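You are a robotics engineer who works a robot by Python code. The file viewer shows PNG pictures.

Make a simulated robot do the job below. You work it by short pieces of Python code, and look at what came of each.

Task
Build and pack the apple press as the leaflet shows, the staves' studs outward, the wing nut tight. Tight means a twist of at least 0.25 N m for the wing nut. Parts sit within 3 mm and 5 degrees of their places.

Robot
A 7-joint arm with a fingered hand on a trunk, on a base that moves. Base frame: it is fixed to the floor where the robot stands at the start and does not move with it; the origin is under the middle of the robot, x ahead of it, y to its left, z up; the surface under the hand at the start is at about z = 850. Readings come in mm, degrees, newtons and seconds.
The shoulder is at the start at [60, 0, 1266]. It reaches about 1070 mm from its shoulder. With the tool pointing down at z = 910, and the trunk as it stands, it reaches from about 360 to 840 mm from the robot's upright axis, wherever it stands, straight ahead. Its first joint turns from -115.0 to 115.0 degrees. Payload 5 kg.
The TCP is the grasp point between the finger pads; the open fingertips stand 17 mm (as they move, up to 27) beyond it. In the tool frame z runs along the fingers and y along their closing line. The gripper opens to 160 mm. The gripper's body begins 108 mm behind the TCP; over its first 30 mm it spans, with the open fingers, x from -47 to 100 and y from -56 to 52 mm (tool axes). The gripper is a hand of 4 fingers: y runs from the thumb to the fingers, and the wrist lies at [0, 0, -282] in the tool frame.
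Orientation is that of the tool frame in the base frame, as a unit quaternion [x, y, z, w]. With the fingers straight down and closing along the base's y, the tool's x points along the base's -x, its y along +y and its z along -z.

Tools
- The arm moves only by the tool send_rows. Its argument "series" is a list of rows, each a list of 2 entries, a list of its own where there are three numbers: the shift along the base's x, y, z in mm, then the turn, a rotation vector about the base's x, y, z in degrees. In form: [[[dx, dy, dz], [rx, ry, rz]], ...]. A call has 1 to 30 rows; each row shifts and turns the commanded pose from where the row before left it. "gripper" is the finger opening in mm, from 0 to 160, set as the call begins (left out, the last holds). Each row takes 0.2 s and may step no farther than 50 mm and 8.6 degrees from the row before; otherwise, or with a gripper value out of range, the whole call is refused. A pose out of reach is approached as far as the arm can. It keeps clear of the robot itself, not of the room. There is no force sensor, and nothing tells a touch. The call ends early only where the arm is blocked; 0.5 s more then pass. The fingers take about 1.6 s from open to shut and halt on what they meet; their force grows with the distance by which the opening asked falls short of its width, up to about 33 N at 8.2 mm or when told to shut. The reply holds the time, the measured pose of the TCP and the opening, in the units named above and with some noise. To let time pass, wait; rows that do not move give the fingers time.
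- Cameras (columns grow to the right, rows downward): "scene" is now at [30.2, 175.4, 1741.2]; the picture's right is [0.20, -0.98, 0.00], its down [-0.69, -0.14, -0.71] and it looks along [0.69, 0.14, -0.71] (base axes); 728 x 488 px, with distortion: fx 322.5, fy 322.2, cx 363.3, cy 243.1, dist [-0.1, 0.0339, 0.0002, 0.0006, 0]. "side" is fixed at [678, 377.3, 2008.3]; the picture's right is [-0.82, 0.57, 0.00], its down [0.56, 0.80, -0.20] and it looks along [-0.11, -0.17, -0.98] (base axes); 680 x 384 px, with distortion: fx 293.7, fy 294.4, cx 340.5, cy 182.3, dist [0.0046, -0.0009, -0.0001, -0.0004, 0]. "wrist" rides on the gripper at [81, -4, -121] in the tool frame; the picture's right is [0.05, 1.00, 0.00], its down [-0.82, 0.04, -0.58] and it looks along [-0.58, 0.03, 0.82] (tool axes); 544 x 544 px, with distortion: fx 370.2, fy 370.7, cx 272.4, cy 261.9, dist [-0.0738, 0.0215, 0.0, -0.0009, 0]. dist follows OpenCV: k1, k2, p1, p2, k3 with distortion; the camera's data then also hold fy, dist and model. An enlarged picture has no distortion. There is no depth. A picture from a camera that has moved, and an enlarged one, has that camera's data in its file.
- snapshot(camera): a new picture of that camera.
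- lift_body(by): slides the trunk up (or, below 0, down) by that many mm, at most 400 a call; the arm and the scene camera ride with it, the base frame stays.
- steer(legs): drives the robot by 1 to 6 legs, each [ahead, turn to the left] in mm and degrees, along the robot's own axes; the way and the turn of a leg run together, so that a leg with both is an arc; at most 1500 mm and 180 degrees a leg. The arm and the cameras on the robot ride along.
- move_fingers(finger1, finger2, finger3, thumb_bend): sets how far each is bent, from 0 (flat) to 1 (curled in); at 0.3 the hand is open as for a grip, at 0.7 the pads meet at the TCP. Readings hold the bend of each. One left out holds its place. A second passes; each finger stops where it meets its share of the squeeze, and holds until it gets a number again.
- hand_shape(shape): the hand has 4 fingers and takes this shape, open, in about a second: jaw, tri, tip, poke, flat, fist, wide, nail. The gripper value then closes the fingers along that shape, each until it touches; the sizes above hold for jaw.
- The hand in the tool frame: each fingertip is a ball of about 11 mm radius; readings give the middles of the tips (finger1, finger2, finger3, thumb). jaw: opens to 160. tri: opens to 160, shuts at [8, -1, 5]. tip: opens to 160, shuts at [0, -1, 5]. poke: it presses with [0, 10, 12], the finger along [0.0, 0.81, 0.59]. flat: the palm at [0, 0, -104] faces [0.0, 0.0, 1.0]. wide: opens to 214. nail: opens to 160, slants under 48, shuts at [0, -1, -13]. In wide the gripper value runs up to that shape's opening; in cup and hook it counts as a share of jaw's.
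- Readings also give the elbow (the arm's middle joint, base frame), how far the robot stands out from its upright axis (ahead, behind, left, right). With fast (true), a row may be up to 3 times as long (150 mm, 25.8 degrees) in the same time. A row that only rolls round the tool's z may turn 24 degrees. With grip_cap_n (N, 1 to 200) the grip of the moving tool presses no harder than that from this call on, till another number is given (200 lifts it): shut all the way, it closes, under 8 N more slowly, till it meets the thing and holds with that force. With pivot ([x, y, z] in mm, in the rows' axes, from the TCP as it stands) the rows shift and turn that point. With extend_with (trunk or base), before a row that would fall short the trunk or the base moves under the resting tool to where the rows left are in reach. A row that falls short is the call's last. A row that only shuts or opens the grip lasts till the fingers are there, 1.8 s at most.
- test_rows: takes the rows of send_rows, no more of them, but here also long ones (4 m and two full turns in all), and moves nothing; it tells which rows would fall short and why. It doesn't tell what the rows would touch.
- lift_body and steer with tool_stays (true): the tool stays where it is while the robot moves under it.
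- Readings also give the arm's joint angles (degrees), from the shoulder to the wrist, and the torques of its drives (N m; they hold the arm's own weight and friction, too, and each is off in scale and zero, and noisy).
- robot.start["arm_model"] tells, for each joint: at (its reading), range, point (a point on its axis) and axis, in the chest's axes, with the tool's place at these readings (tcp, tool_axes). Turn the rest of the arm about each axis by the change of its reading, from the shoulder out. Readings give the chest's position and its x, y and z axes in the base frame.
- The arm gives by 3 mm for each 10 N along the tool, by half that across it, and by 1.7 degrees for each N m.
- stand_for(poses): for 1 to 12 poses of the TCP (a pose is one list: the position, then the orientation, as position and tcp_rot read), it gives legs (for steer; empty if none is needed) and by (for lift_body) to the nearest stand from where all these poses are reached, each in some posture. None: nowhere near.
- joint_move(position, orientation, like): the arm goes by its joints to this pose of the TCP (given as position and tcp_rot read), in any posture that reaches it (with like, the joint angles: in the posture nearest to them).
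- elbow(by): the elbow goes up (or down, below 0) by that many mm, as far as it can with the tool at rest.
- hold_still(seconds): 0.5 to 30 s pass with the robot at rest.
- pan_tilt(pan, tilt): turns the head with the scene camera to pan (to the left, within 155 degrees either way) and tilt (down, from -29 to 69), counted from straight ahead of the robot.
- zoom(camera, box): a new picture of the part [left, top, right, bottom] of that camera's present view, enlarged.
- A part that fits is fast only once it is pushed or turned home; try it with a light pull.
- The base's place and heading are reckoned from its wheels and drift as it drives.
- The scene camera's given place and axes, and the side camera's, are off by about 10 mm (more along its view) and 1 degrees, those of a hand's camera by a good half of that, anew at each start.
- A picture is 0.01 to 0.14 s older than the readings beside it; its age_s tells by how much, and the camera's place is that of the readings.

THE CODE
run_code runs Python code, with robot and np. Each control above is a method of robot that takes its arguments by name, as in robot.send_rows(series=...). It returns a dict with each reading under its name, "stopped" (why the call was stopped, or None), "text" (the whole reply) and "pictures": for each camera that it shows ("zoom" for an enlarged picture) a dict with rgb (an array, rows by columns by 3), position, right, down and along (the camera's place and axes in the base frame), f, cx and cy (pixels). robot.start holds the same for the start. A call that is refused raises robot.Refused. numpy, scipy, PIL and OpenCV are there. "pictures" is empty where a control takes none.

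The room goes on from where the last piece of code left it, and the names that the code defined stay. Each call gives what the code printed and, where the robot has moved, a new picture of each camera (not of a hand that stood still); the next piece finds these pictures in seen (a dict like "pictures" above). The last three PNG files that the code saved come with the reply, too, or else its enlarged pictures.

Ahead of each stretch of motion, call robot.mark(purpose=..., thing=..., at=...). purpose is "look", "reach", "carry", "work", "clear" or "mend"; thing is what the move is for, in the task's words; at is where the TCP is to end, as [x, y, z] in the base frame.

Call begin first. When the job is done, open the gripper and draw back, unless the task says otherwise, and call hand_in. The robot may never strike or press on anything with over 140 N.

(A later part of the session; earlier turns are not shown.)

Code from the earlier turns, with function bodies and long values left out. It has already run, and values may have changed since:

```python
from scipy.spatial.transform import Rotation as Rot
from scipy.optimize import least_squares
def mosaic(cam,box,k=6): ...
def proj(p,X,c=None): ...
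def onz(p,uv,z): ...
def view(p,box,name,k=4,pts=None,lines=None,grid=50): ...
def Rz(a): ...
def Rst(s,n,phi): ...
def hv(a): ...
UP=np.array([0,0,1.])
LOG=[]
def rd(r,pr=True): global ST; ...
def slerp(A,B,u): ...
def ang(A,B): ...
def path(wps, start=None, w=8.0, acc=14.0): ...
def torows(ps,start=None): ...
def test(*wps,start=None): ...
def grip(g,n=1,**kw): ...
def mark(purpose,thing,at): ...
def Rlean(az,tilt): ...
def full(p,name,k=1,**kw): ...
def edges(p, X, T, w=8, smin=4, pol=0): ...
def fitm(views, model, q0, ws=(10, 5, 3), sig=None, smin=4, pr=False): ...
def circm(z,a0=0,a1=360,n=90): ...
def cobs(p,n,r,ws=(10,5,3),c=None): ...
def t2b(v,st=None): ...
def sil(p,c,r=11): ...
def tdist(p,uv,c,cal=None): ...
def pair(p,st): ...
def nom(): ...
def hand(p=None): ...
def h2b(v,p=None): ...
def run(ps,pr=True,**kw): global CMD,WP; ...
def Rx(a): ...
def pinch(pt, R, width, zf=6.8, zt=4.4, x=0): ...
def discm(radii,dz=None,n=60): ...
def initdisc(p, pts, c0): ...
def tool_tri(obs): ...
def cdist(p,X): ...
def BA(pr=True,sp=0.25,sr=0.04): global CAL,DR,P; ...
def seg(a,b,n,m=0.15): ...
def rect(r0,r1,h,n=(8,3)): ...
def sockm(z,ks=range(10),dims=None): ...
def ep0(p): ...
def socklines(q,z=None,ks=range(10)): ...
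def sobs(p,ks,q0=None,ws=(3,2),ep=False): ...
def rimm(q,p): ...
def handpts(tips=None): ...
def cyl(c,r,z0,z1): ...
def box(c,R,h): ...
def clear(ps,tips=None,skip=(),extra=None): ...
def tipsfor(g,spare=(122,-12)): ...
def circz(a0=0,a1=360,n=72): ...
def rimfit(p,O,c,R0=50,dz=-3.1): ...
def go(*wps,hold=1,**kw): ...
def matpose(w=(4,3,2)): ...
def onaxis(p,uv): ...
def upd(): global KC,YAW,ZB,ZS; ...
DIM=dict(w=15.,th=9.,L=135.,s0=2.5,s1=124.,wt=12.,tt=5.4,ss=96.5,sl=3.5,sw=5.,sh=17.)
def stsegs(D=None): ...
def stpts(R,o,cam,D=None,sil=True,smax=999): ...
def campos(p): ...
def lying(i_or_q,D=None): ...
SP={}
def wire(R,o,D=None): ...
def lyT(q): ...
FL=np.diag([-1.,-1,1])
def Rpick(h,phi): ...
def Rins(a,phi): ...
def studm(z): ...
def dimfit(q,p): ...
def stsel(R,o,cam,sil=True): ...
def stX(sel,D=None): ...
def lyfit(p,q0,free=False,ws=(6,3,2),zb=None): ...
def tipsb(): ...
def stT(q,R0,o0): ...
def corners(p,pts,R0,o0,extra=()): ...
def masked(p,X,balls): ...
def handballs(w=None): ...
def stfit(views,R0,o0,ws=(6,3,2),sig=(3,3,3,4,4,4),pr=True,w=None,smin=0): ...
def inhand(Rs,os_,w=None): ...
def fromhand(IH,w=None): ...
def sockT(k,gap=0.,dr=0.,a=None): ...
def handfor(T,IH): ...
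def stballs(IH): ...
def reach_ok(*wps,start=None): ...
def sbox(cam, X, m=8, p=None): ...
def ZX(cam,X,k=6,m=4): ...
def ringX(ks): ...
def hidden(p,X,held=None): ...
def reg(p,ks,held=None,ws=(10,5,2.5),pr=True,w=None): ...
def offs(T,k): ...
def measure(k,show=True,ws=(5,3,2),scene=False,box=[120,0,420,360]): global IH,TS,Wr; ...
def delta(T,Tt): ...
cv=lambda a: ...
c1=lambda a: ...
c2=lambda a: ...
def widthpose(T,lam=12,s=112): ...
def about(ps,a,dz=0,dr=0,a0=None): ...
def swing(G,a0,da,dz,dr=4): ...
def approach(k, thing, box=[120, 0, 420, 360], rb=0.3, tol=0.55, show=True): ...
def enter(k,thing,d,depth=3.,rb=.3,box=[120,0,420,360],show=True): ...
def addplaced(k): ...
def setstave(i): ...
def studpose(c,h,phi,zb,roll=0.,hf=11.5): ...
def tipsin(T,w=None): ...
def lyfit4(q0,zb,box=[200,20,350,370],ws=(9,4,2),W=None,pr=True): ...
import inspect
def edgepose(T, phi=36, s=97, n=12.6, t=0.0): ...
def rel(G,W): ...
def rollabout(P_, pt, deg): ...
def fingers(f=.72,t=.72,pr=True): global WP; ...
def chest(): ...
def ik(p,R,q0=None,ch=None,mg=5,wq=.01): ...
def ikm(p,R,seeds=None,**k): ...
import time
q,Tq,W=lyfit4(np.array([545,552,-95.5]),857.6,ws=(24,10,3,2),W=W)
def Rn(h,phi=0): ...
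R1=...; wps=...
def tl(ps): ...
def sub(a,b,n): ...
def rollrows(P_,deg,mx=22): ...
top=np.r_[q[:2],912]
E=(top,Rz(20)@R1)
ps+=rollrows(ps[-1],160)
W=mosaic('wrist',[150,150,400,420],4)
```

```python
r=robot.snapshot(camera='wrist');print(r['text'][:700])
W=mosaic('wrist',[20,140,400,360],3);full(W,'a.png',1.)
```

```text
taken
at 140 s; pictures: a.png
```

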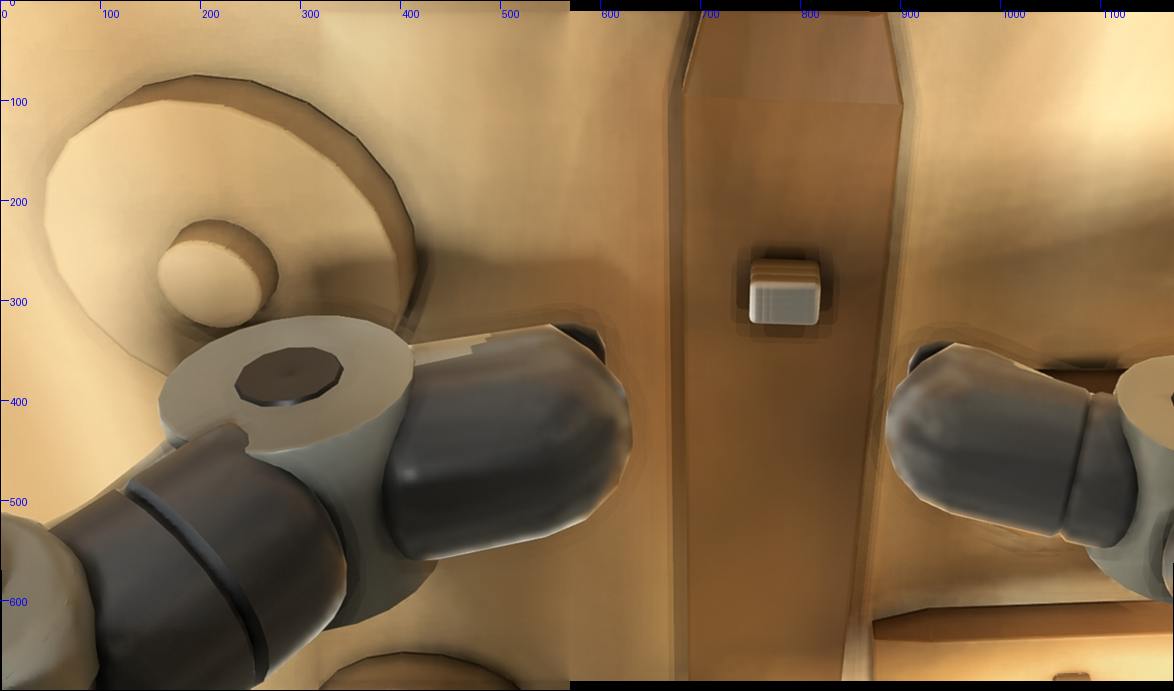

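```python
time.sleep(1.5)
W=mosaic('wrist',[130,110,420,390],4);full(W,'a.png',1.)
q,Tq,_=lyfit4(q[:3],857.6,ws=(24,10,3,2),W=W);full(W,'b.png',.7,lines=wire(*Tq))
```

```text
fit [543.02 553.54 -94.9  857.1    1.77] n 56 med 0.25 inl 0.91
at 140 s; pictures: a.png, b.png
```

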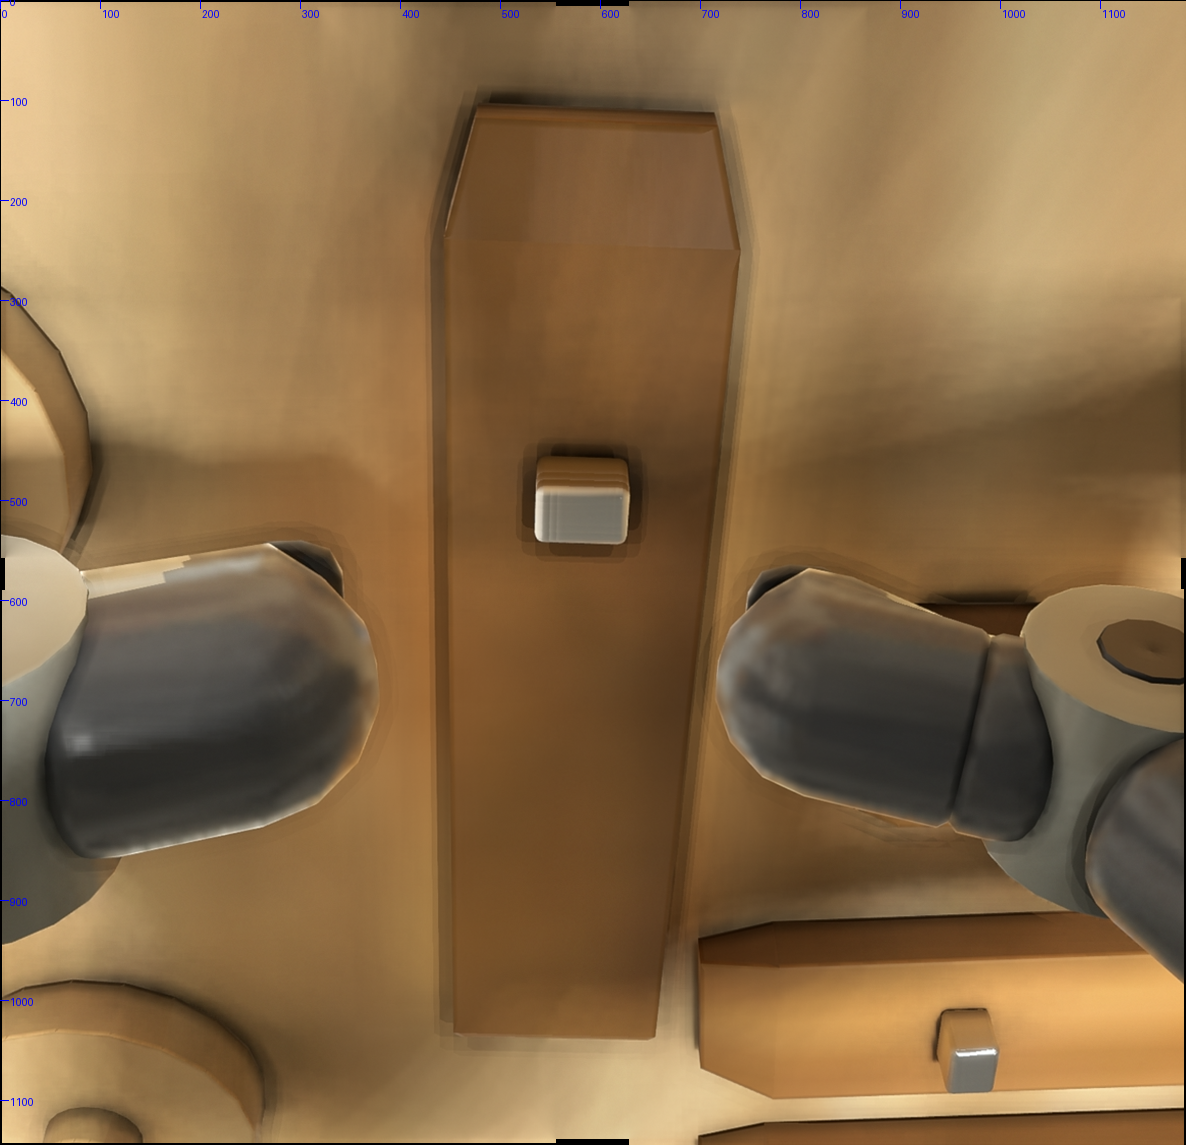

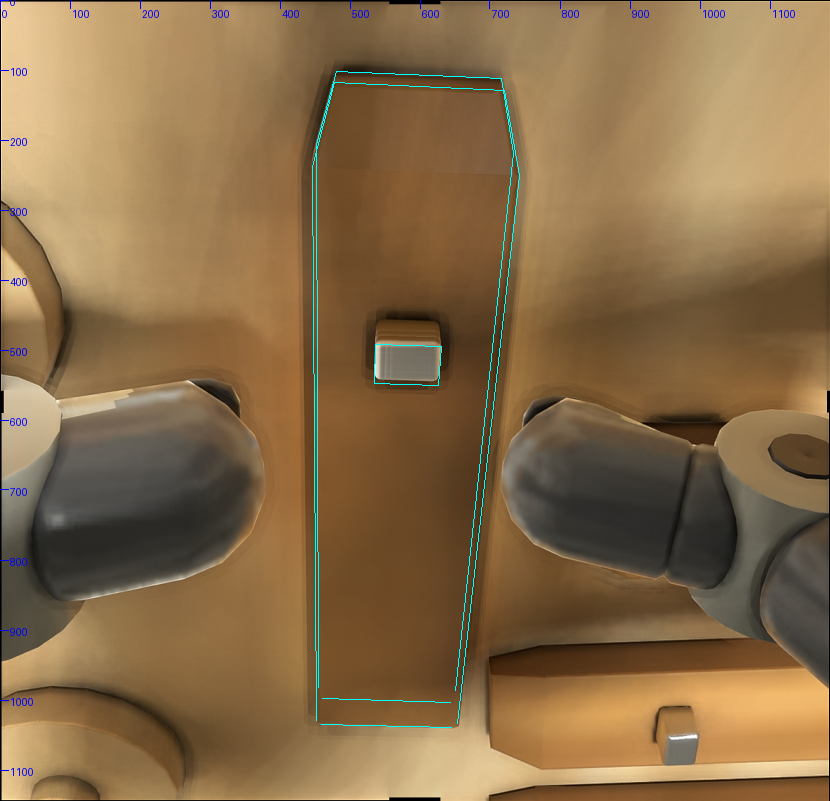

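```python
SP[9]=np.array([542.5,553.3,-94.8])
tg=np.r_[SP[9][:2],880];mark('reach','stave',tg)
go((tg,None,6),hold=2,gripper=12.)
time.sleep(1)
W=mosaic('wrist',[160,90,390,390],4);full(W,'a.png',1.)
```

```text
t 141.7 stop None pos [544.1, 554.3, 880.1] rot [-0.677, 0.736, 0.001, -0.001] gap 12.4 nail 
 tips [[30.3, 122.0, -11.6], [0.3, 14.7, -11.8], [-30.3, 121.6, -11.6], [-0.1, -20.1, -13.5]] bend [0.03, 0.73, 0.03, 0.57] 
 q [2.1, 63.3, 34.4, 83.8, -58.1, 54.6, -120.2] tau [-0.75, -30.67, 7.02, -8.42, 0.25, -0.05, 0.03] trunk [24.7, 114.4, 1265.9]
 rows 4 hand [544.04 553.56 880.65] err [1.54 0.26 0.65] [ 0.04  0.13 -0.12]
at 142 s; pictures: scene, wrist, side, a.png
```

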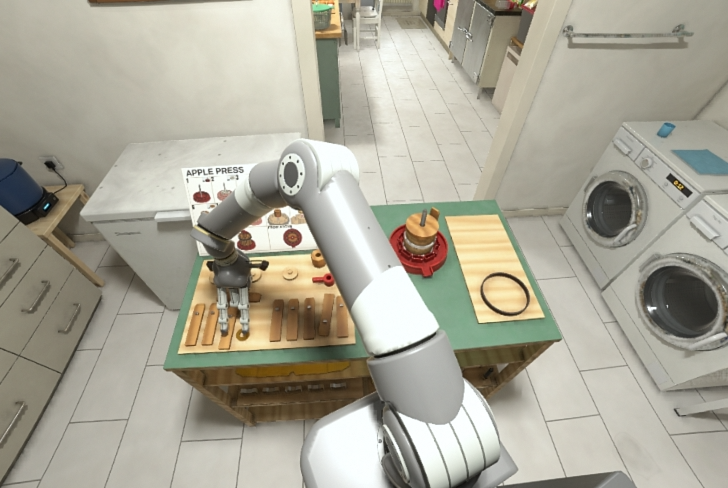

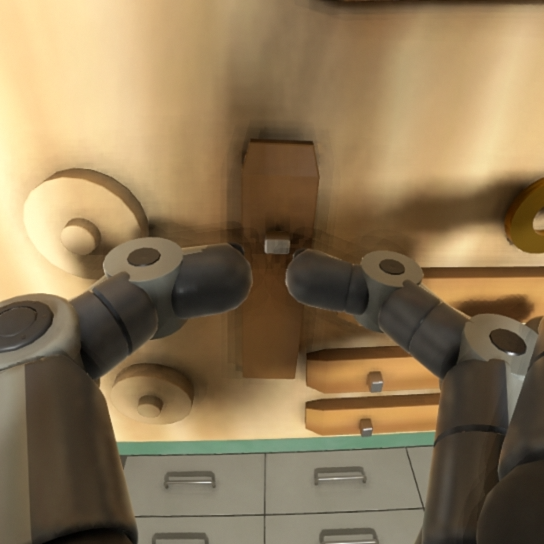

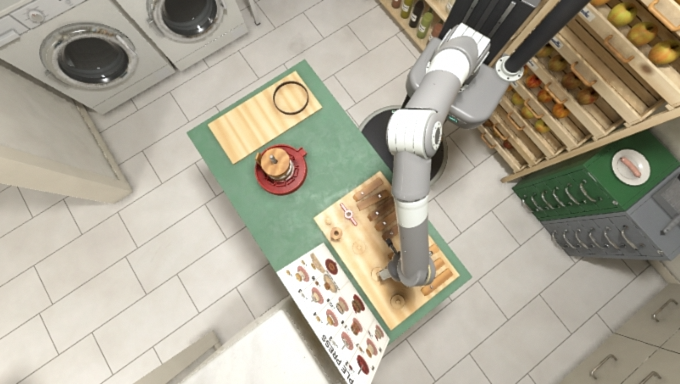

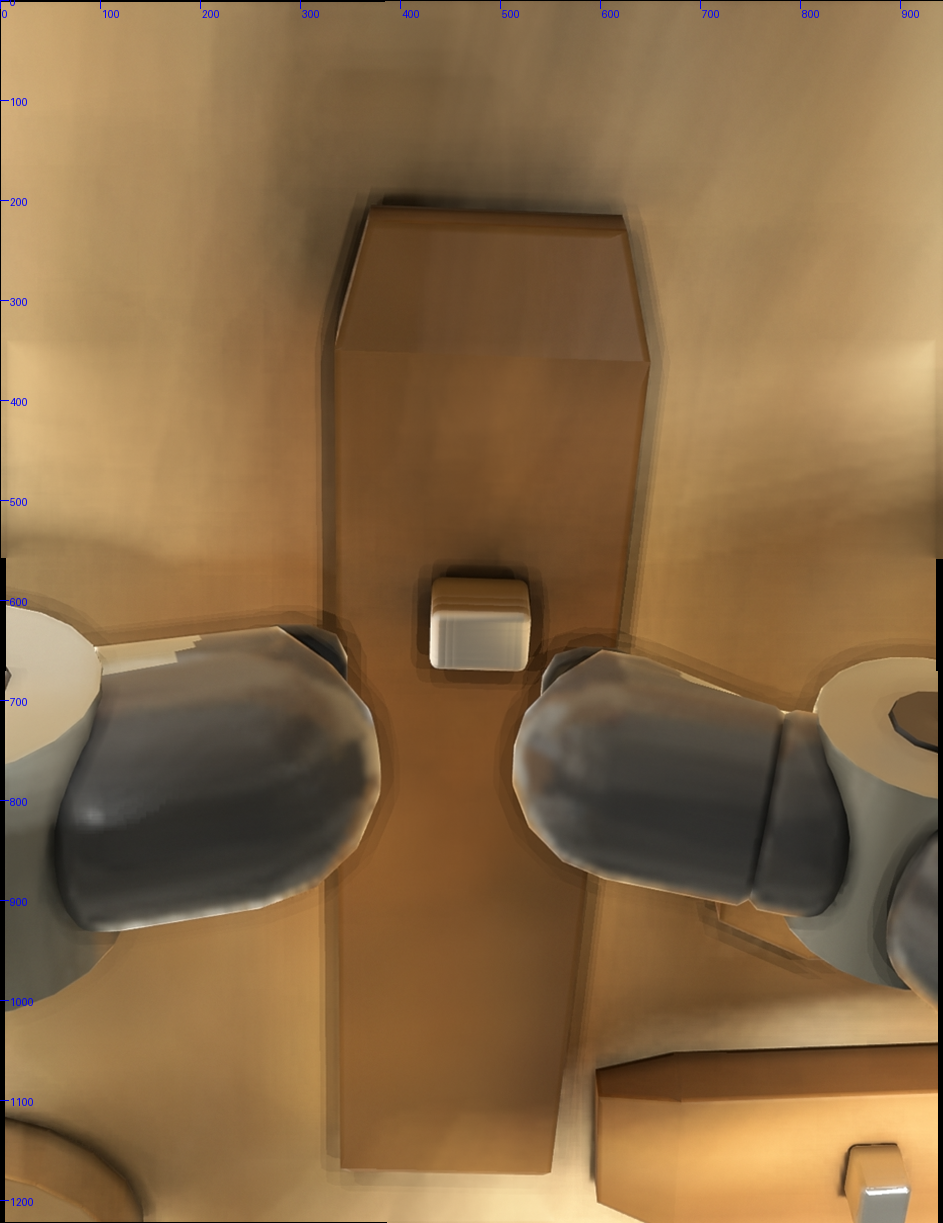

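```python
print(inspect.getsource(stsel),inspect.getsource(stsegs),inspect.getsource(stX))
def lyfit5(q0,zb=857.5,box=[200,100,350,400],ws=(16,6,3,2),W=None,pr=True,k=3):
    W=W or mosaic('wrist',box,k);R0,o0=lyT(q0);o0[2]=zb;B=handballs(W)
    parts=[seg((2.5,-13,9),(2.5,13,9),12,.05),seg((124,-13,9),(124,13,9),12,.05),seg((4,-15,8.7),(122,-15,8.7),24,0),seg((4,15,8.7),(122,15,8.7),24,0),seg((125,-14.7,8.4),(134,-12.3,5.5),5,0),seg((125,14.7,8.4),(134,12.3,5.5),5,0)]
    X=np.concatenate([a[0] for a in parts]);T=np.concatenate([a[1] for a in parts])
    ok=masked(W,X@R0.T+o0,B);X,T=X[ok],T[ok]
    m=lambda q,p:((X-[96,0,0])@Rz(q[2]).T+[q[0],q[1],q[3]],T@Rz(q[2]).T)
    q=fitm([W],m,np.r_[q0[:3],zb],ws,sig=np.array([3,3,2,1.5]),smin=1.0,pr=pr);R=Rz(q[2]);Tq=(R,np.r_[q[:2],q[3]]-R@[96,0,0])
    return q,Tq,W
q,Tq,_=lyfit5(SP[9],W=W)
def tips2(T,w=None):
    t=ST['fingertips'];a=(np.array([h2b([0,t[1][1],t[1][2]],w),h2b([0,t[3][1],t[3][2]],w)])-T[1])@T[0];print('  tips (s,t,n): finger',a[0],'thumb',a[1]);return a
a=tips2(Tq,W)
def ballring(c,r,p):
    d=c-campos(p);d/=np.linalg.norm(d);u=np.cross(d,[1,0,0.3]);u/=np.linalg.norm(u);v=np.cross(d,u);th=np.linspace(0,2*np.pi,40)
    return c+r*(np.cos(th)[:,None]*u+np.sin(th)[:,None]*v)
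t=ST['fingertips']
full(W,'a.png',1.,lines=wire(*Tq)+[ballring(h2b([0,*t[1][1:]],W),10.3,W),ballring(h2b([0,*t[3][1:]],W),12.2,W)])
```

```text
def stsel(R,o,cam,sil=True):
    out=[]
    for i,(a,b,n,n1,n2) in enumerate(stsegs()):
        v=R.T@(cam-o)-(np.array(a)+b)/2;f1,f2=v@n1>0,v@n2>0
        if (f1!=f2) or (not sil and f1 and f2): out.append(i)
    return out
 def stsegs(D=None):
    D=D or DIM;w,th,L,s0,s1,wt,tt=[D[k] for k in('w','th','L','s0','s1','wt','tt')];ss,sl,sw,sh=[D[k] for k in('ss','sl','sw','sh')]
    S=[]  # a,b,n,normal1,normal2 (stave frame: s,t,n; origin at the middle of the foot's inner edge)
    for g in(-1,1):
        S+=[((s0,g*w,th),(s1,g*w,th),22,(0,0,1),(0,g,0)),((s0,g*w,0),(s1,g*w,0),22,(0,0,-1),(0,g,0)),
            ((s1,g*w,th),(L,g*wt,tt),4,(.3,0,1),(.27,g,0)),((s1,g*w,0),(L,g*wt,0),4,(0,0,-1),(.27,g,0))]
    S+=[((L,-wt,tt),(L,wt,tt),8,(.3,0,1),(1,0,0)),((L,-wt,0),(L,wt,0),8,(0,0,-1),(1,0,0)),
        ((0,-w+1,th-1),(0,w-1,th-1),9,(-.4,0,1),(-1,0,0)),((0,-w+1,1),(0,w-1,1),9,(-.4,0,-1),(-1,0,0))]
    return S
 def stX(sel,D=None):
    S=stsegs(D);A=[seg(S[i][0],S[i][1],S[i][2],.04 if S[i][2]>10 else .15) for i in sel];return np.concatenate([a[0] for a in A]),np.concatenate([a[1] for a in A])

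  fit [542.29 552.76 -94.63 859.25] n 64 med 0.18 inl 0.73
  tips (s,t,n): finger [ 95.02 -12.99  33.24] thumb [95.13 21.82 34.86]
at 142 s; pictures: a.png
```

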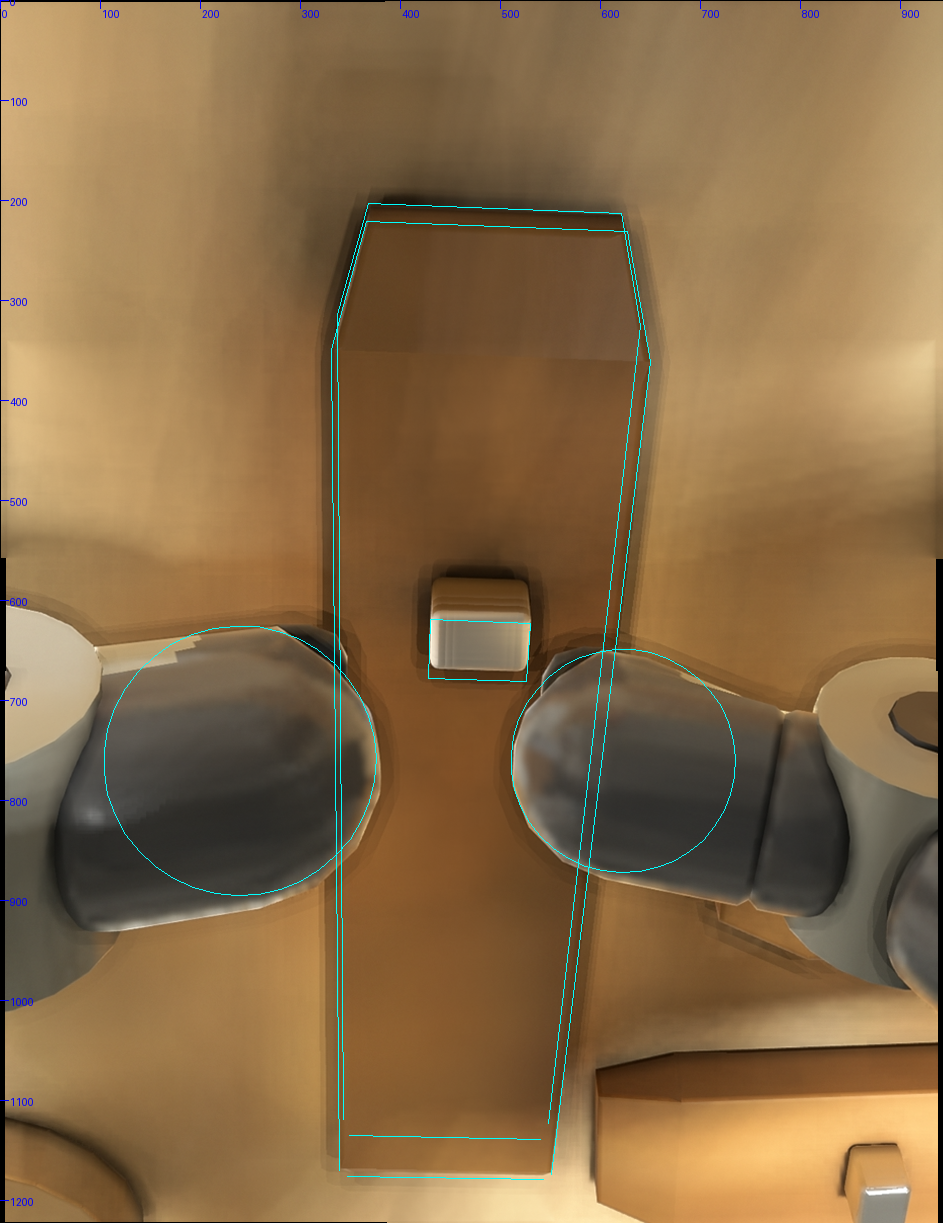

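```python
pts=[((124,15,8.7),(335,349)),((124,-15,8.7),(650,361)),((2.5,15,9),(341,1167)),((2.5,-15,9),(551,1173)),((135,12,0),(370,207)),((135,-12,0),(622,215))]
def rs(x,pts=pts):
    R=Rz(x[2]);return np.concatenate([proj(W,(np.array(X,float)-[96,0,0])@R.T+[x[0],x[1],x[3]])-uv for X,uv in pts])
s=least_squares(rs,[542,553,-95,857.5]);print(s.x,s.fun.round(1));x=s.x;T1=(Rz(x[2]),np.r_[x[:2],x[3]]-Rz(x[2])@[96,0,0])
for uv,n in[((480,578),9),((480,612),17),((480,670),17),((480,612),16),((480,670),16)]: print(n,(onz(W,uv,x[3]+n)-T1[1])@T1[0])
tips2(T1,W)
view(W,[300,1080,620,1220],'a.png',3,grid=20);view(W,[300,170,680,400],'b.png',2.6,grid=20);
```

```text
[542.2  553.24 -94.69 858.41] [-0.7  0.8  0.1  0.3 -0.5  0.7  0.6 -1.2  0.6 -1.4 -0.1  0.5]
9 [99.76  0.02  9.  ]
17 [100.56   0.21  17.  ]
17 [93.61 -0.13 17.  ]
16 [99.94  0.16 16.  ]
16 [92.94 -0.18 16.  ]
  tips (s,t,n): finger [ 95.51 -12.86  34.08] thumb [95.58 21.94 35.7 ]
at 142 s; pictures: a.png, b.png
```

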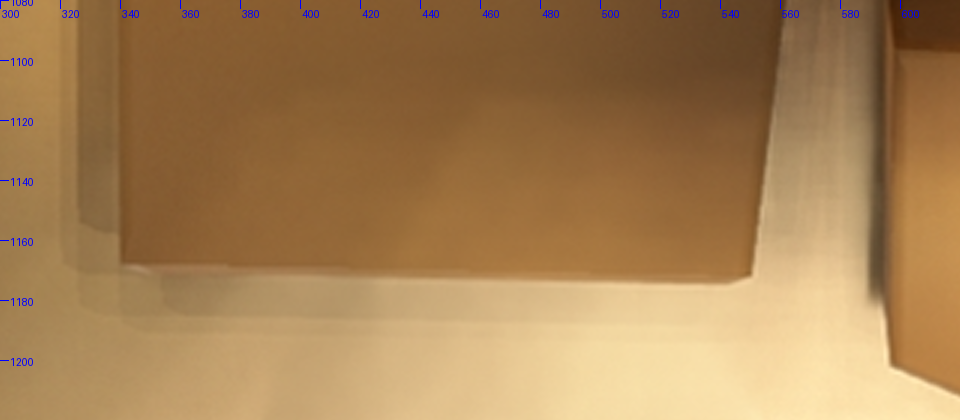

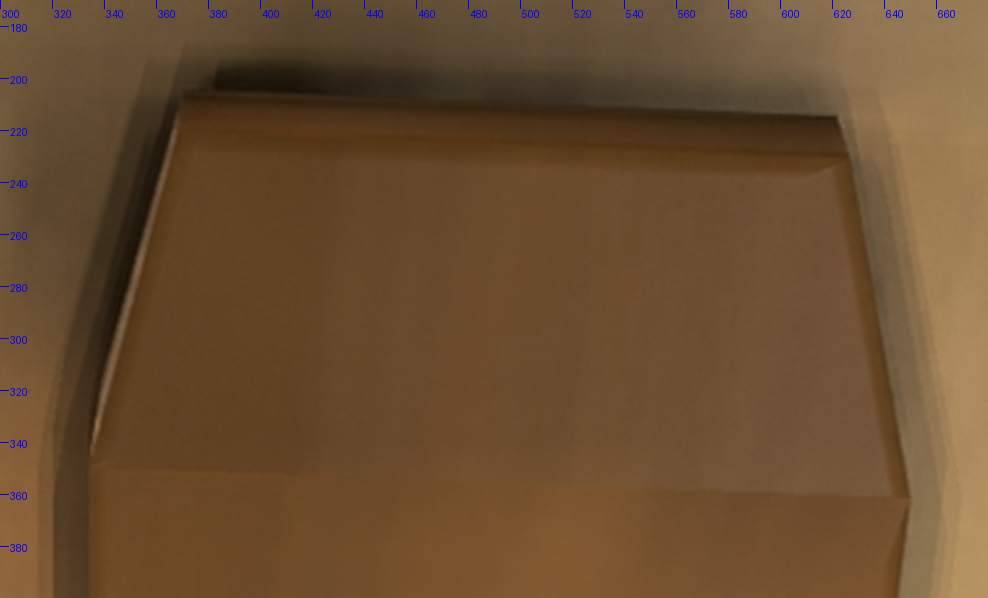

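```python
DIM.update(ss=96.,sh=16.)
print(ST['joint torques'])
d=T1[0]@[1.0,-3.7,0];tg=CMD[0]+d-[0,0,13.2];mark('reach','stave',tg)
go((CMD[0]+d-[0,0,7],None,5,3),(tg,None,3),hold=1)
def lyfit5(q0,zb=858,box=[200,100,350,400],ws=(16,6,3,2),W=None,pr=True,k=3):
    W=W or mosaic('wrist',box,k);R0,o0=lyT(q0);o0[2]=zb;B=handballs(W)
    parts=[seg((2.3,-13,9),(2.3,13,9),14,.05),seg((124,-13,9),(124,13,9),10,.05),seg((135,-11,0),(135,11,0),6,.05),seg((4,-15,8.2),(55,-15,8.2),12,0),seg((4,15,8.2),(55,15,8.2),12,0),seg((105,-15,8.2),(122,-15,8.2),6,0),seg((105,15,8.2),(122,15,8.2),6,0)]
    X=np.concatenate([a[0] for a in parts]);T=np.concatenate([a[1] for a in parts])
    ok=masked(W,X@R0.T+o0,B);X,T=X[ok],T[ok]
    m=lambda q,p:((X-[96,0,0])@Rz(q[2]).T+[q[0],q[1],q[3]],T@Rz(q[2]).T)
    q=fitm([W],m,np.r_[q0[:3],zb],ws,sig=np.array([3,3,2,1.5]),smin=1.0,pr=pr);R=Rz(q[2]);Tq=(R,np.r_[q[:2],q[3]]-R@[96,0,0])
    return q,Tq,W
lyfit5(x,W=W)
q,Tq,W=lyfit5(x,box=[170,100,380,410],k=4);tips2(Tq,W);full(W,'a.png',1.,lines=wire(*Tq))
```

```text
[-0.75, -30.67, 7.02, -8.42, 0.25, -0.05, 0.03]
t 143.1 stop None pos [539.6, 552.6, 867.3] rot [-0.677, 0.736, 0.001, -0.001] gap 12.2 nail 
 tips [[30.3, 122.0, -11.6], [-0.2, 15.4, -11.4], [-30.3, 121.6, -11.6], [0.0, -19.4, -13.8]] bend [0.03, 0.72, 0.03, 0.58] 
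 q [1.7, 64.1, 33.8, 84.4, -58.5, 53.0, -118.7] tau [-0.7, -30.29, 6.14, -7.91, 0.28, -0.12, 0.09] trunk [24.7, 114.4, 1265.9]
 rows 5 hand [539.16 552.91 867.12] err [0.43 0.3  0.32] [ 0.02  0.05 -0.02]
  fit [542.21 552.9  -94.74 858.99] n 60 med 0.1 inl 1.0
  fit [542.4  553.53 -94.78 857.96] n 62 med 0.33 inl 0.84
  tips (s,t,n): finger [ 96.91 -18.56  20.58] thumb [96.87 16.24 22.95]
at 143 s; pictures: scene, wrist, side, a.png
```

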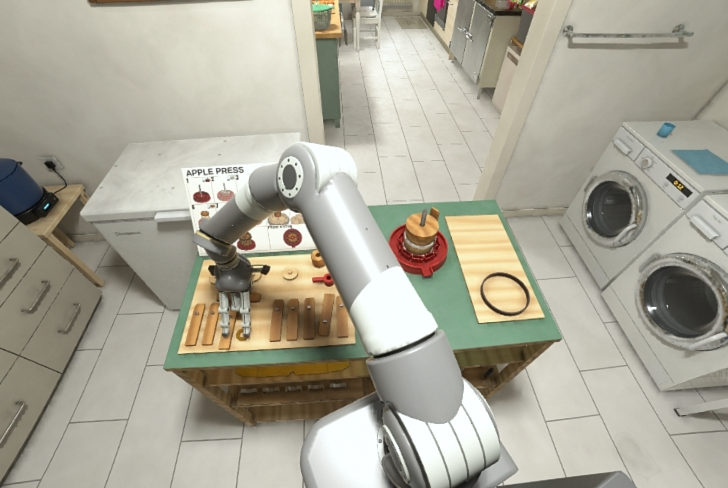

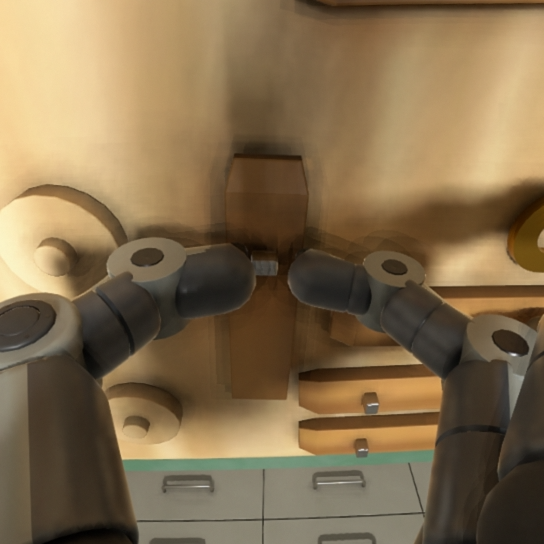

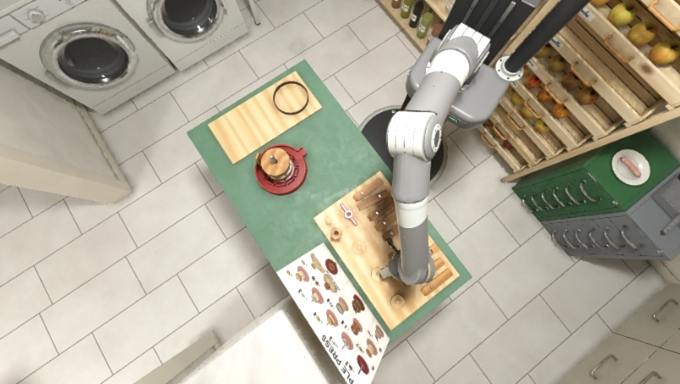

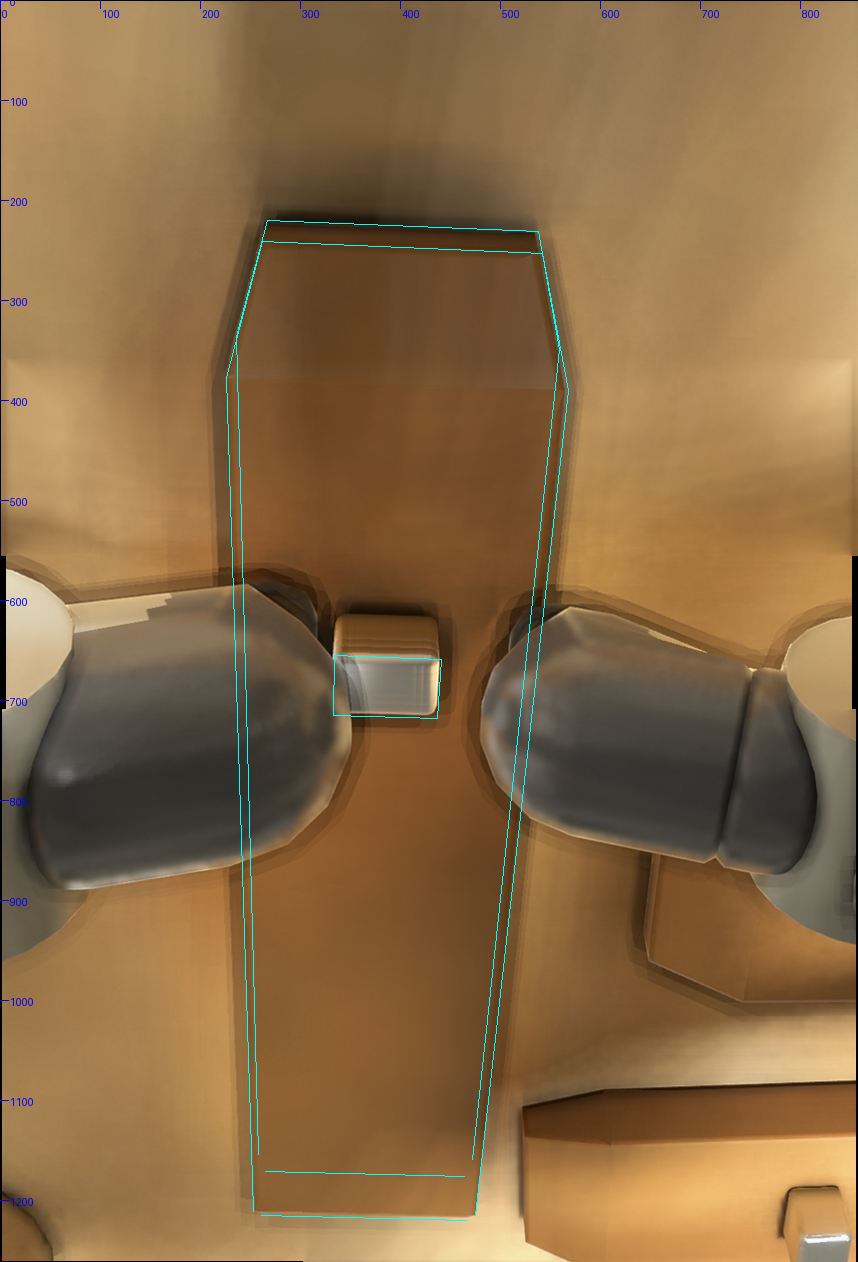

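```python
last=None
for l in LOG:
    if 'fingertips' not in l: continue
    k=(l['shape'],tuple(l['bend']))
    if k!=last: print(l['time'],l['shape'],l['finger_gap'],l['bend'],l['fingertips'][0],l['fingertips'][1],l['fingertips'][3])
    last=k
```

```text
8.3 jaw 159.9 [0.3, 0.3, 0.3, 0.3] [29.9, 89.8, 5.7] [-0.4, 90.6, 5.7] [-0.1, -91.6, 4.2]
10.7 tip 159.9 [0.04, 0.3, 0.04, 0.28] [29.6, 120.3, -11.1] [-0.4, 90.6, 5.7] [0.2, -92.9, 3.9]
12.8 tip 124.2 [0.02, 0.39, 0.01, 0.39] [29.9, 122.2, -12.6] [0.0, 71.9, 6.9] [-0.3, -74.2, 4.3]
15.6 tip 97.3 [0.08, 0.47, 0.06, 0.45] [30.3, 115.6, -8.1] [1.0, 56.7, 6.8] [-0.2, -63.3, 5.5]
16.9 tip 94.2 [0.21, 0.47, 0.22, 0.46] [30.1, 102.5, 1.9] [-0.4, 56.5, 6.6] [0.7, -62.8, 4.6]
20.8 tip 106.7 [0.24, 0.47, 0.27, 0.41] [30.2, 98.5, 3.6] [0.4, 56.2, 5.5] [-0.1, -64.2, 4.0]
25.9 tip 121.5 [0.02, 0.4, 0.01, 0.4] [30.6, 124.7, -14.1] [0.7, 70.6, 6.4] [-0.1, -73.2, 4.0]
31.5 tip 94.2 [0.06, 0.48, 0.06, 0.46] [30.6, 120.0, -11.2] [-0.4, 53.7, 6.4] [0.0, -63.5, 4.6]
33.4 tip 103.3 [0.27, 0.48, 0.25, 0.41] [29.8, 94.0, 4.5] [-0.4, 53.7, 6.4] [0.7, -63.1, 4.6]
40.0 tip 124.7 [0.04, 0.39, 0.03, 0.39] [29.4, 121.5, -11.3] [0.4, 72.8, 6.1] [-0.7, -75.1, 3.9]
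45.4 tip 124.9 [0.02, 0.39, 0.02, 0.39] [29.6, 123.7, -15.7] [0.4, 72.8, 6.1] [-0.7, -75.1, 3.9]
48.7 tip 93.9 [0.14, 0.47, 0.13, 0.45] [29.5, 109.0, -4.2] [-0.3, 55.7, 6.5] [0.2, -63.9, 3.5]
50.0 tip 106.7 [0.27, 0.47, 0.27, 0.41] [30.8, 95.4, 3.9] [-0.3, 55.7, 6.5] [-0.1, -64.2, 4.1]
58.4 tip 121.7 [0.03, 0.4, 0.02, 0.39] [30.2, 121.5, -11.8] [0.1, 70.7, 6.2] [-0.2, -74.1, 4.7]
62.0 tip 121.7 [0.01, 0.4, 0.02, 0.39] [30.3, 124.9, -14.9] [0.1, 70.7, 6.2] [-0.2, -74.1, 4.7]
63.7 tip 90.1 [0.16, 0.49, 0.17, 0.46] [29.8, 108.0, -1.5] [-0.6, 53.6, 6.1] [-0.5, -61.8, 4.1]
66.9 tip 102.4 [0.24, 0.49, 0.27, 0.42] [29.3, 97.8, 3.9] [-1.2, 53.0, 5.5] [-0.5, -62.1, 4.7]
69.0 tip 102.6 [0.24, 0.48, 0.27, 0.42] [29.3, 97.8, 3.9] [0.0, 54.3, 5.8] [-0.1, -61.2, 5.4]
70.9 tip 124.6 [0.02, 0.39, 0.03, 0.39] [29.2, 124.4, -15.1] [-0.1, 73.6, 6.6] [0.4, -75.9, 3.9]
75.2 tip 124.5 [0.02, 0.39, 0.02, 0.39] [29.2, 124.4, -15.1] [-0.1, 73.6, 6.6] [0.4, -75.9, 3.9]
77.8 tip 91.3 [0.13, 0.48, 0.13, 0.46] [30.3, 112.6, -5.4] [0.2, 54.1, 5.7] [0.3, -63.3, 4.2]
81.9 tip 92.3 [0.08, 0.48, 0.09, 0.46] [30.1, 115.5, -6.7] [0.2, 54.1, 5.7] [0.4, -63.7, 3.9]
83.8 tip 92.4 [0.06, 0.48, 0.07, 0.46] [29.7, 118.9, -10.6] [0.2, 54.1, 5.7] [-0.4, -64.9, 4.2]
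85.3 tip 120.5 [0.02, 0.4, 0.03, 0.4] [30.1, 124.7, -16.2] [-0.5, 70.3, 6.4] [0.6, -73.1, 4.2]
86.7 tip 120.5 [0.01, 0.4, 0.03, 0.4] [30.1, 124.7, -16.2] [-0.5, 70.3, 6.4] [0.6, -73.1, 4.2]
90.2 tip 22.0 [0.01, 0.65, 0.02, 0.64] [30.1, 124.7, -16.2] [0.2, 21.0, 6.9] [0.1, -23.9, 3.8]
92.8 tip 7.5 [0.12, 0.68, 0.15, 0.68] [30.7, 112.4, -4.5] [0.2, 14.9, 7.0] [0.2, -15.0, 3.1]
93.8 tip 6.2 [0.26, 0.68, 0.15, 0.68] [30.4, 95.5, 3.4] [-0.2, 14.3, 6.9] [0.0, -16.1, 4.6]
98.7 tip 6.3 [0.27, 0.68, 0.2, 0.68] [30.7, 94.4, 4.8] [-0.2, 14.3, 6.9] [0.0, -16.1, 4.6]
99.6 tip 6.2 [0.27, 0.68, 0.25, 0.68] [30.7, 94.4, 4.8] [-0.2, 14.3, 6.9] [0.0, -16.1, 4.6]
100.9 tip 0.0 [0.06, 0.71, 0.04, 0.7] [29.7, 119.8, -11.4] [0.3, 8.5, 6.7] [0.2, -12.6, 4.5]
102.0 tip 44.8 [0.02, 0.59, 0.02, 0.59] [30.4, 123.4, -14.3] [-0.2, 33.4, 6.9] [0.2, -35.8, 4.4]
105.9 tip 26.9 [0.14, 0.65, 0.13, 0.63] [30.2, 109.8, -2.5] [0.7, 21.0, 6.3] [0.3, -24.6, 2.9]
111.3 tip 26.9 [0.27, 0.65, 0.27, 0.63] [30.0, 94.9, 4.1] [0.7, 21.0, 6.3] [0.3, -24.6, 2.9]
115.3 tip 44.8 [0.04, 0.59, 0.02, 0.59] [29.9, 121.0, -10.7] [-0.1, 32.6, 6.2] [0.2, -35.1, 4.2]
116.4 tip 44.6 [0.01, 0.59, 0.02, 0.59] [29.5, 125.6, -14.9] [-0.1, 32.6, 6.2] [0.2, -35.1, 4.2]
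121.5 tip 20.1 [0.02, 0.65, 0.02, 0.65] [29.5, 125.6, -14.9] [-0.6, 20.2, 5.8] [0.1, -22.4, 3.9]
124.6 fingers 126.2 [0.02, 0.66, 0.02, 0.7] [29.5, 125.6, -14.9] [0.4, 18.9, 6.8] [-0.5, -10.8, 5.3]
126.1 tip 37.0 [0.02, 0.61, 0.02, 0.61] [29.5, 125.6, -14.9] [0.3, 28.9, 5.8] [0.1, -31.0, 3.5]
128.5 tip 34.4 [0.02, 0.61, 0.02, 0.62] [29.5, 125.6, -14.9] [-0.1, 27.6, 5.4] [0.4, -27.2, 2.9]
129.6 tip 37.9 [0.02, 0.61, 0.02, 0.6] [29.5, 125.6, -14.9] [-0.1, 27.6, 5.4] [0.4, -34.4, 5.3]
130.9 fingers 144.6 [0.02, 0.67, 0.02, 0.63] [29.5, 125.6, -14.9] [-0.3, 16.7, 7.4] [0.2, -31.0, 6.9]
132.7 fingers 141.0 [0.02, 0.7, 0.02, 0.67] [29.5, 125.6, -14.9] [-0.1, 9.6, 5.6] [-0.7, -26.6, 8.7]
137.0 tip 32.5 [0.02, 0.62, 0.02, 0.62] [29.5, 125.6, -14.9] [0.0, 26.9, 5.8] [0.4, -28.0, 3.8]
137.9 nail 159.1 [0.02, 0.31, 0.02, 0.32] [29.5, 125.6, -14.9] [0.0, 89.2, 7.3] [-0.2, -89.3, 5.2]
139.6 nail 71.0 [0.02, 0.61, 0.02, 0.48] [29.5, 125.6, -14.9] [-0.1, 35.2, -8.1] [-0.8, -55.3, 3.7]
141.7 nail 12.4 [0.03, 0.73, 0.03, 0.57] [30.3, 122.0, -11.6] [0.3, 14.7, -11.8] [-0.1, -20.1, -13.5]
143.1 nail 12.2 [0.03, 0.72, 0.03, 0.58] [30.3, 122.0, -11.6] [-0.2, 15.4, -11.4] [0.0, -19.4, -13.8]
at 143 s; pictures: none, as the robot has not moved
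```

```python
IH=inhand(*Tq,W);p0,R0=CMD;p0=p0+Tq[0]@[-.3,.4,-1.0];mark('carry','stave',p0+[0,0,22])
run([(p0,R0),(p0-[0,0,.1],R0),(p0-[0,0,.15],R0)]+[(p0+[0,0,z],R0) for z in(2,7,15,22,22.05)],gripper=0.,grip_cap_n=10)
W=mosaic('wrist',[170,100,380,410],4);T0=fromhand(IH,W);TS=stfit([W],*T0,ws=(20,10,4,2),w=W);a=tips2(TS,W)
print(TS[1],np.degrees(Rot.from_matrix(Tq[0].T@TS[0]).as_rotvec()))
full(W,'a.png',1,lines=wire(*TS))
```

```text
t 145.2 stop None pos [539.3, 553.2, 889.2] rot [-0.677, 0.736, 0.001, -0.001] gap 1.0 nail 
 tips [[29.7, 98.3, 1.7], [-0.4, 11.0, -11.0], [-30.6, 98.9, 2.0], [-0.2, -15.5, -13.0]] bend [0.23, 0.74, 0.23, 0.85] 
 q [2.2, 61.9, 34.6, 85.2, -57.7, 54.6, -119.8] tau [-0.8, -29.71, 6.86, -8.8, 0.27, 0.0, -0.03] trunk [24.8, 114.4, 1265.9]
 rows 8 hand [538.91 552.24 888.8 ] err [-0.25 -0.63  0.95] [ 0.07  0.19 -0.1 ]
  fit [-1.11 -2.64  2.78 -9.36 -3.04 -0.29] n 38 med 0.09 inl 0.95
  tips (s,t,n): finger [ 94.65 -14.48  15.21] thumb [94.7  11.35 21.47]
[547.7  645.4  877.49] [-9.5  -2.99 -0.37]
at 145 s; pictures: scene, wrist, side, a.png
```

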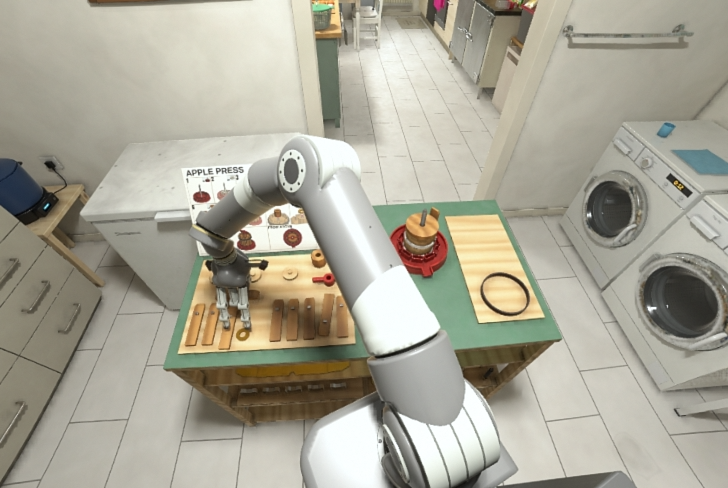

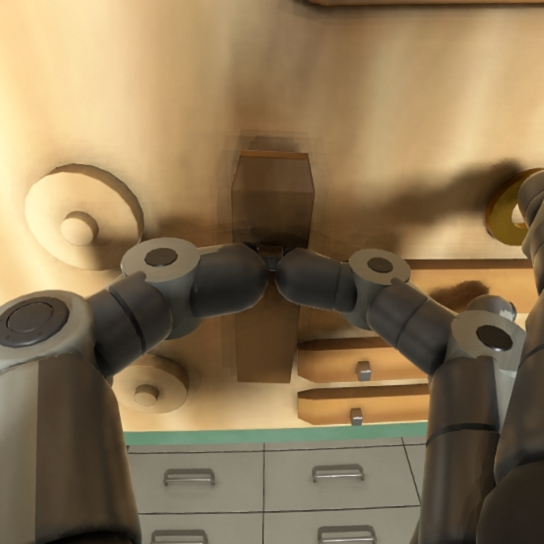

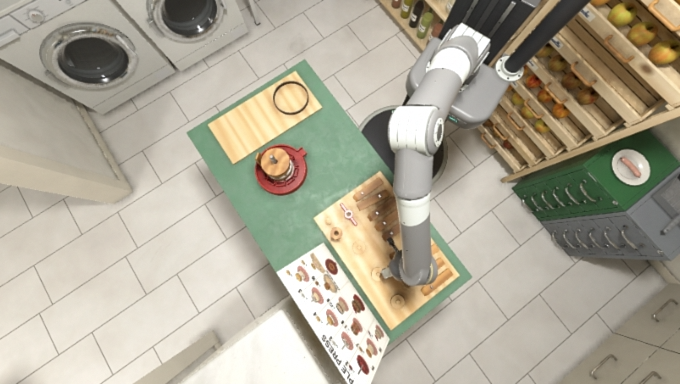

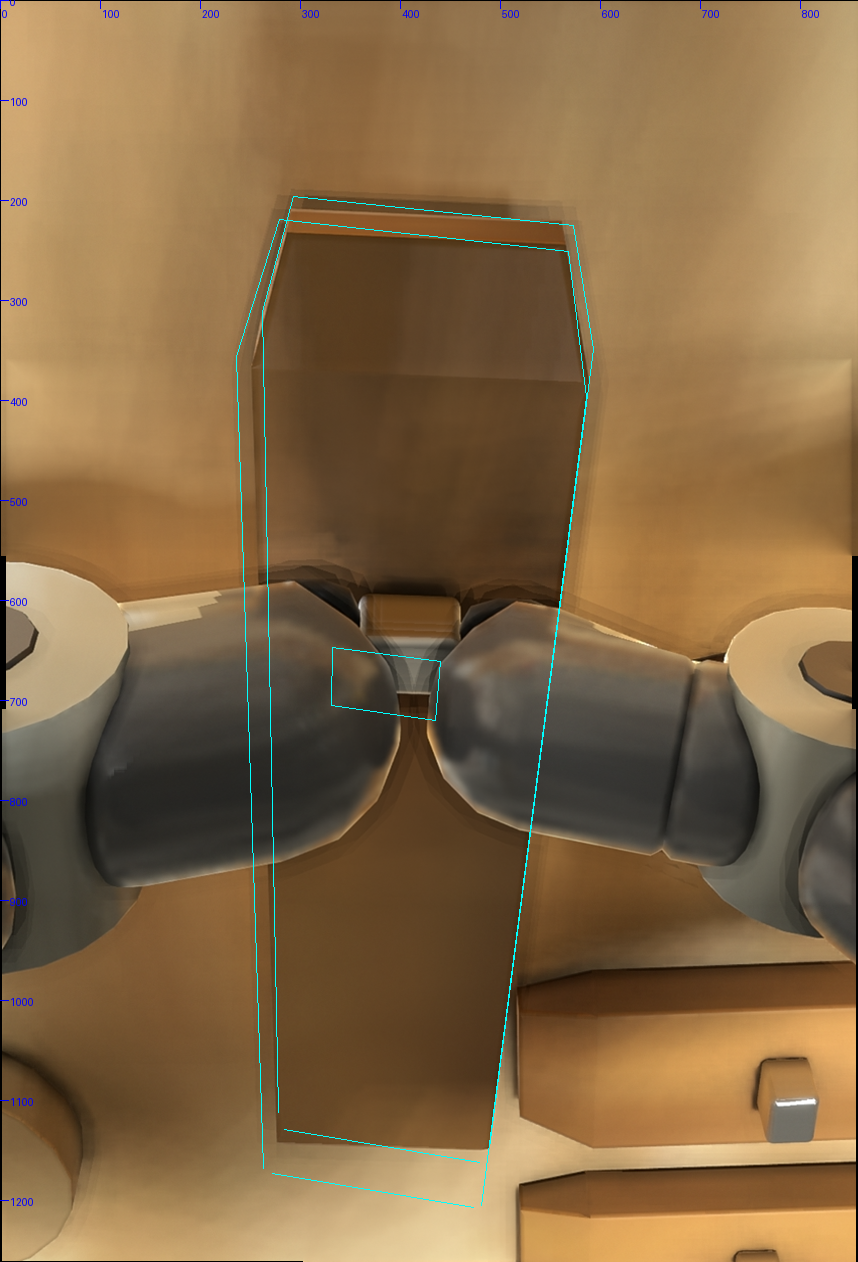

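```python
pts=[((124,15,8.7),(252,368)),((124,-15,8.7),(585,382)),((2.5,15,9),(277,1141)),((2.5,-15,9),(489,1149)),((135,12,0),(291,209)),((135,-12,0),(562,218)),((135,12,5.4),(286,232)),((135,-12,5.4),(568,244)),((100,0,9),(410,596)),((100,0,16),(410,638)),((93,0,16),(413,693))]
TS=corners(W,pts,*T0);a=tips2(TS,W)
print(TS[1],TS[1]+TS[0]@[96,0,0],np.degrees(Rot.from_matrix(Tq[0].T@TS[0]).as_rotvec()))
full(W,'a.png',.8,lines=wire(*TS))
pts3=np.array([[510,500,858],[600,660,900],[510,660,858],[600,500,858]]);S2=ZX('side',pts3);full(S2,'c.png',1.5,lines=wire(*TS))
```

```text
corner rms 2.02
  tips (s,t,n): finger [ 97.33 -12.09  23.01] thumb [97.54 14.41 25.07]
[547.62 647.1  869.26] [539.85 551.71 876.72] [-0.34 -4.46  0.11]
at 145 s; pictures: a.png, c.png
```

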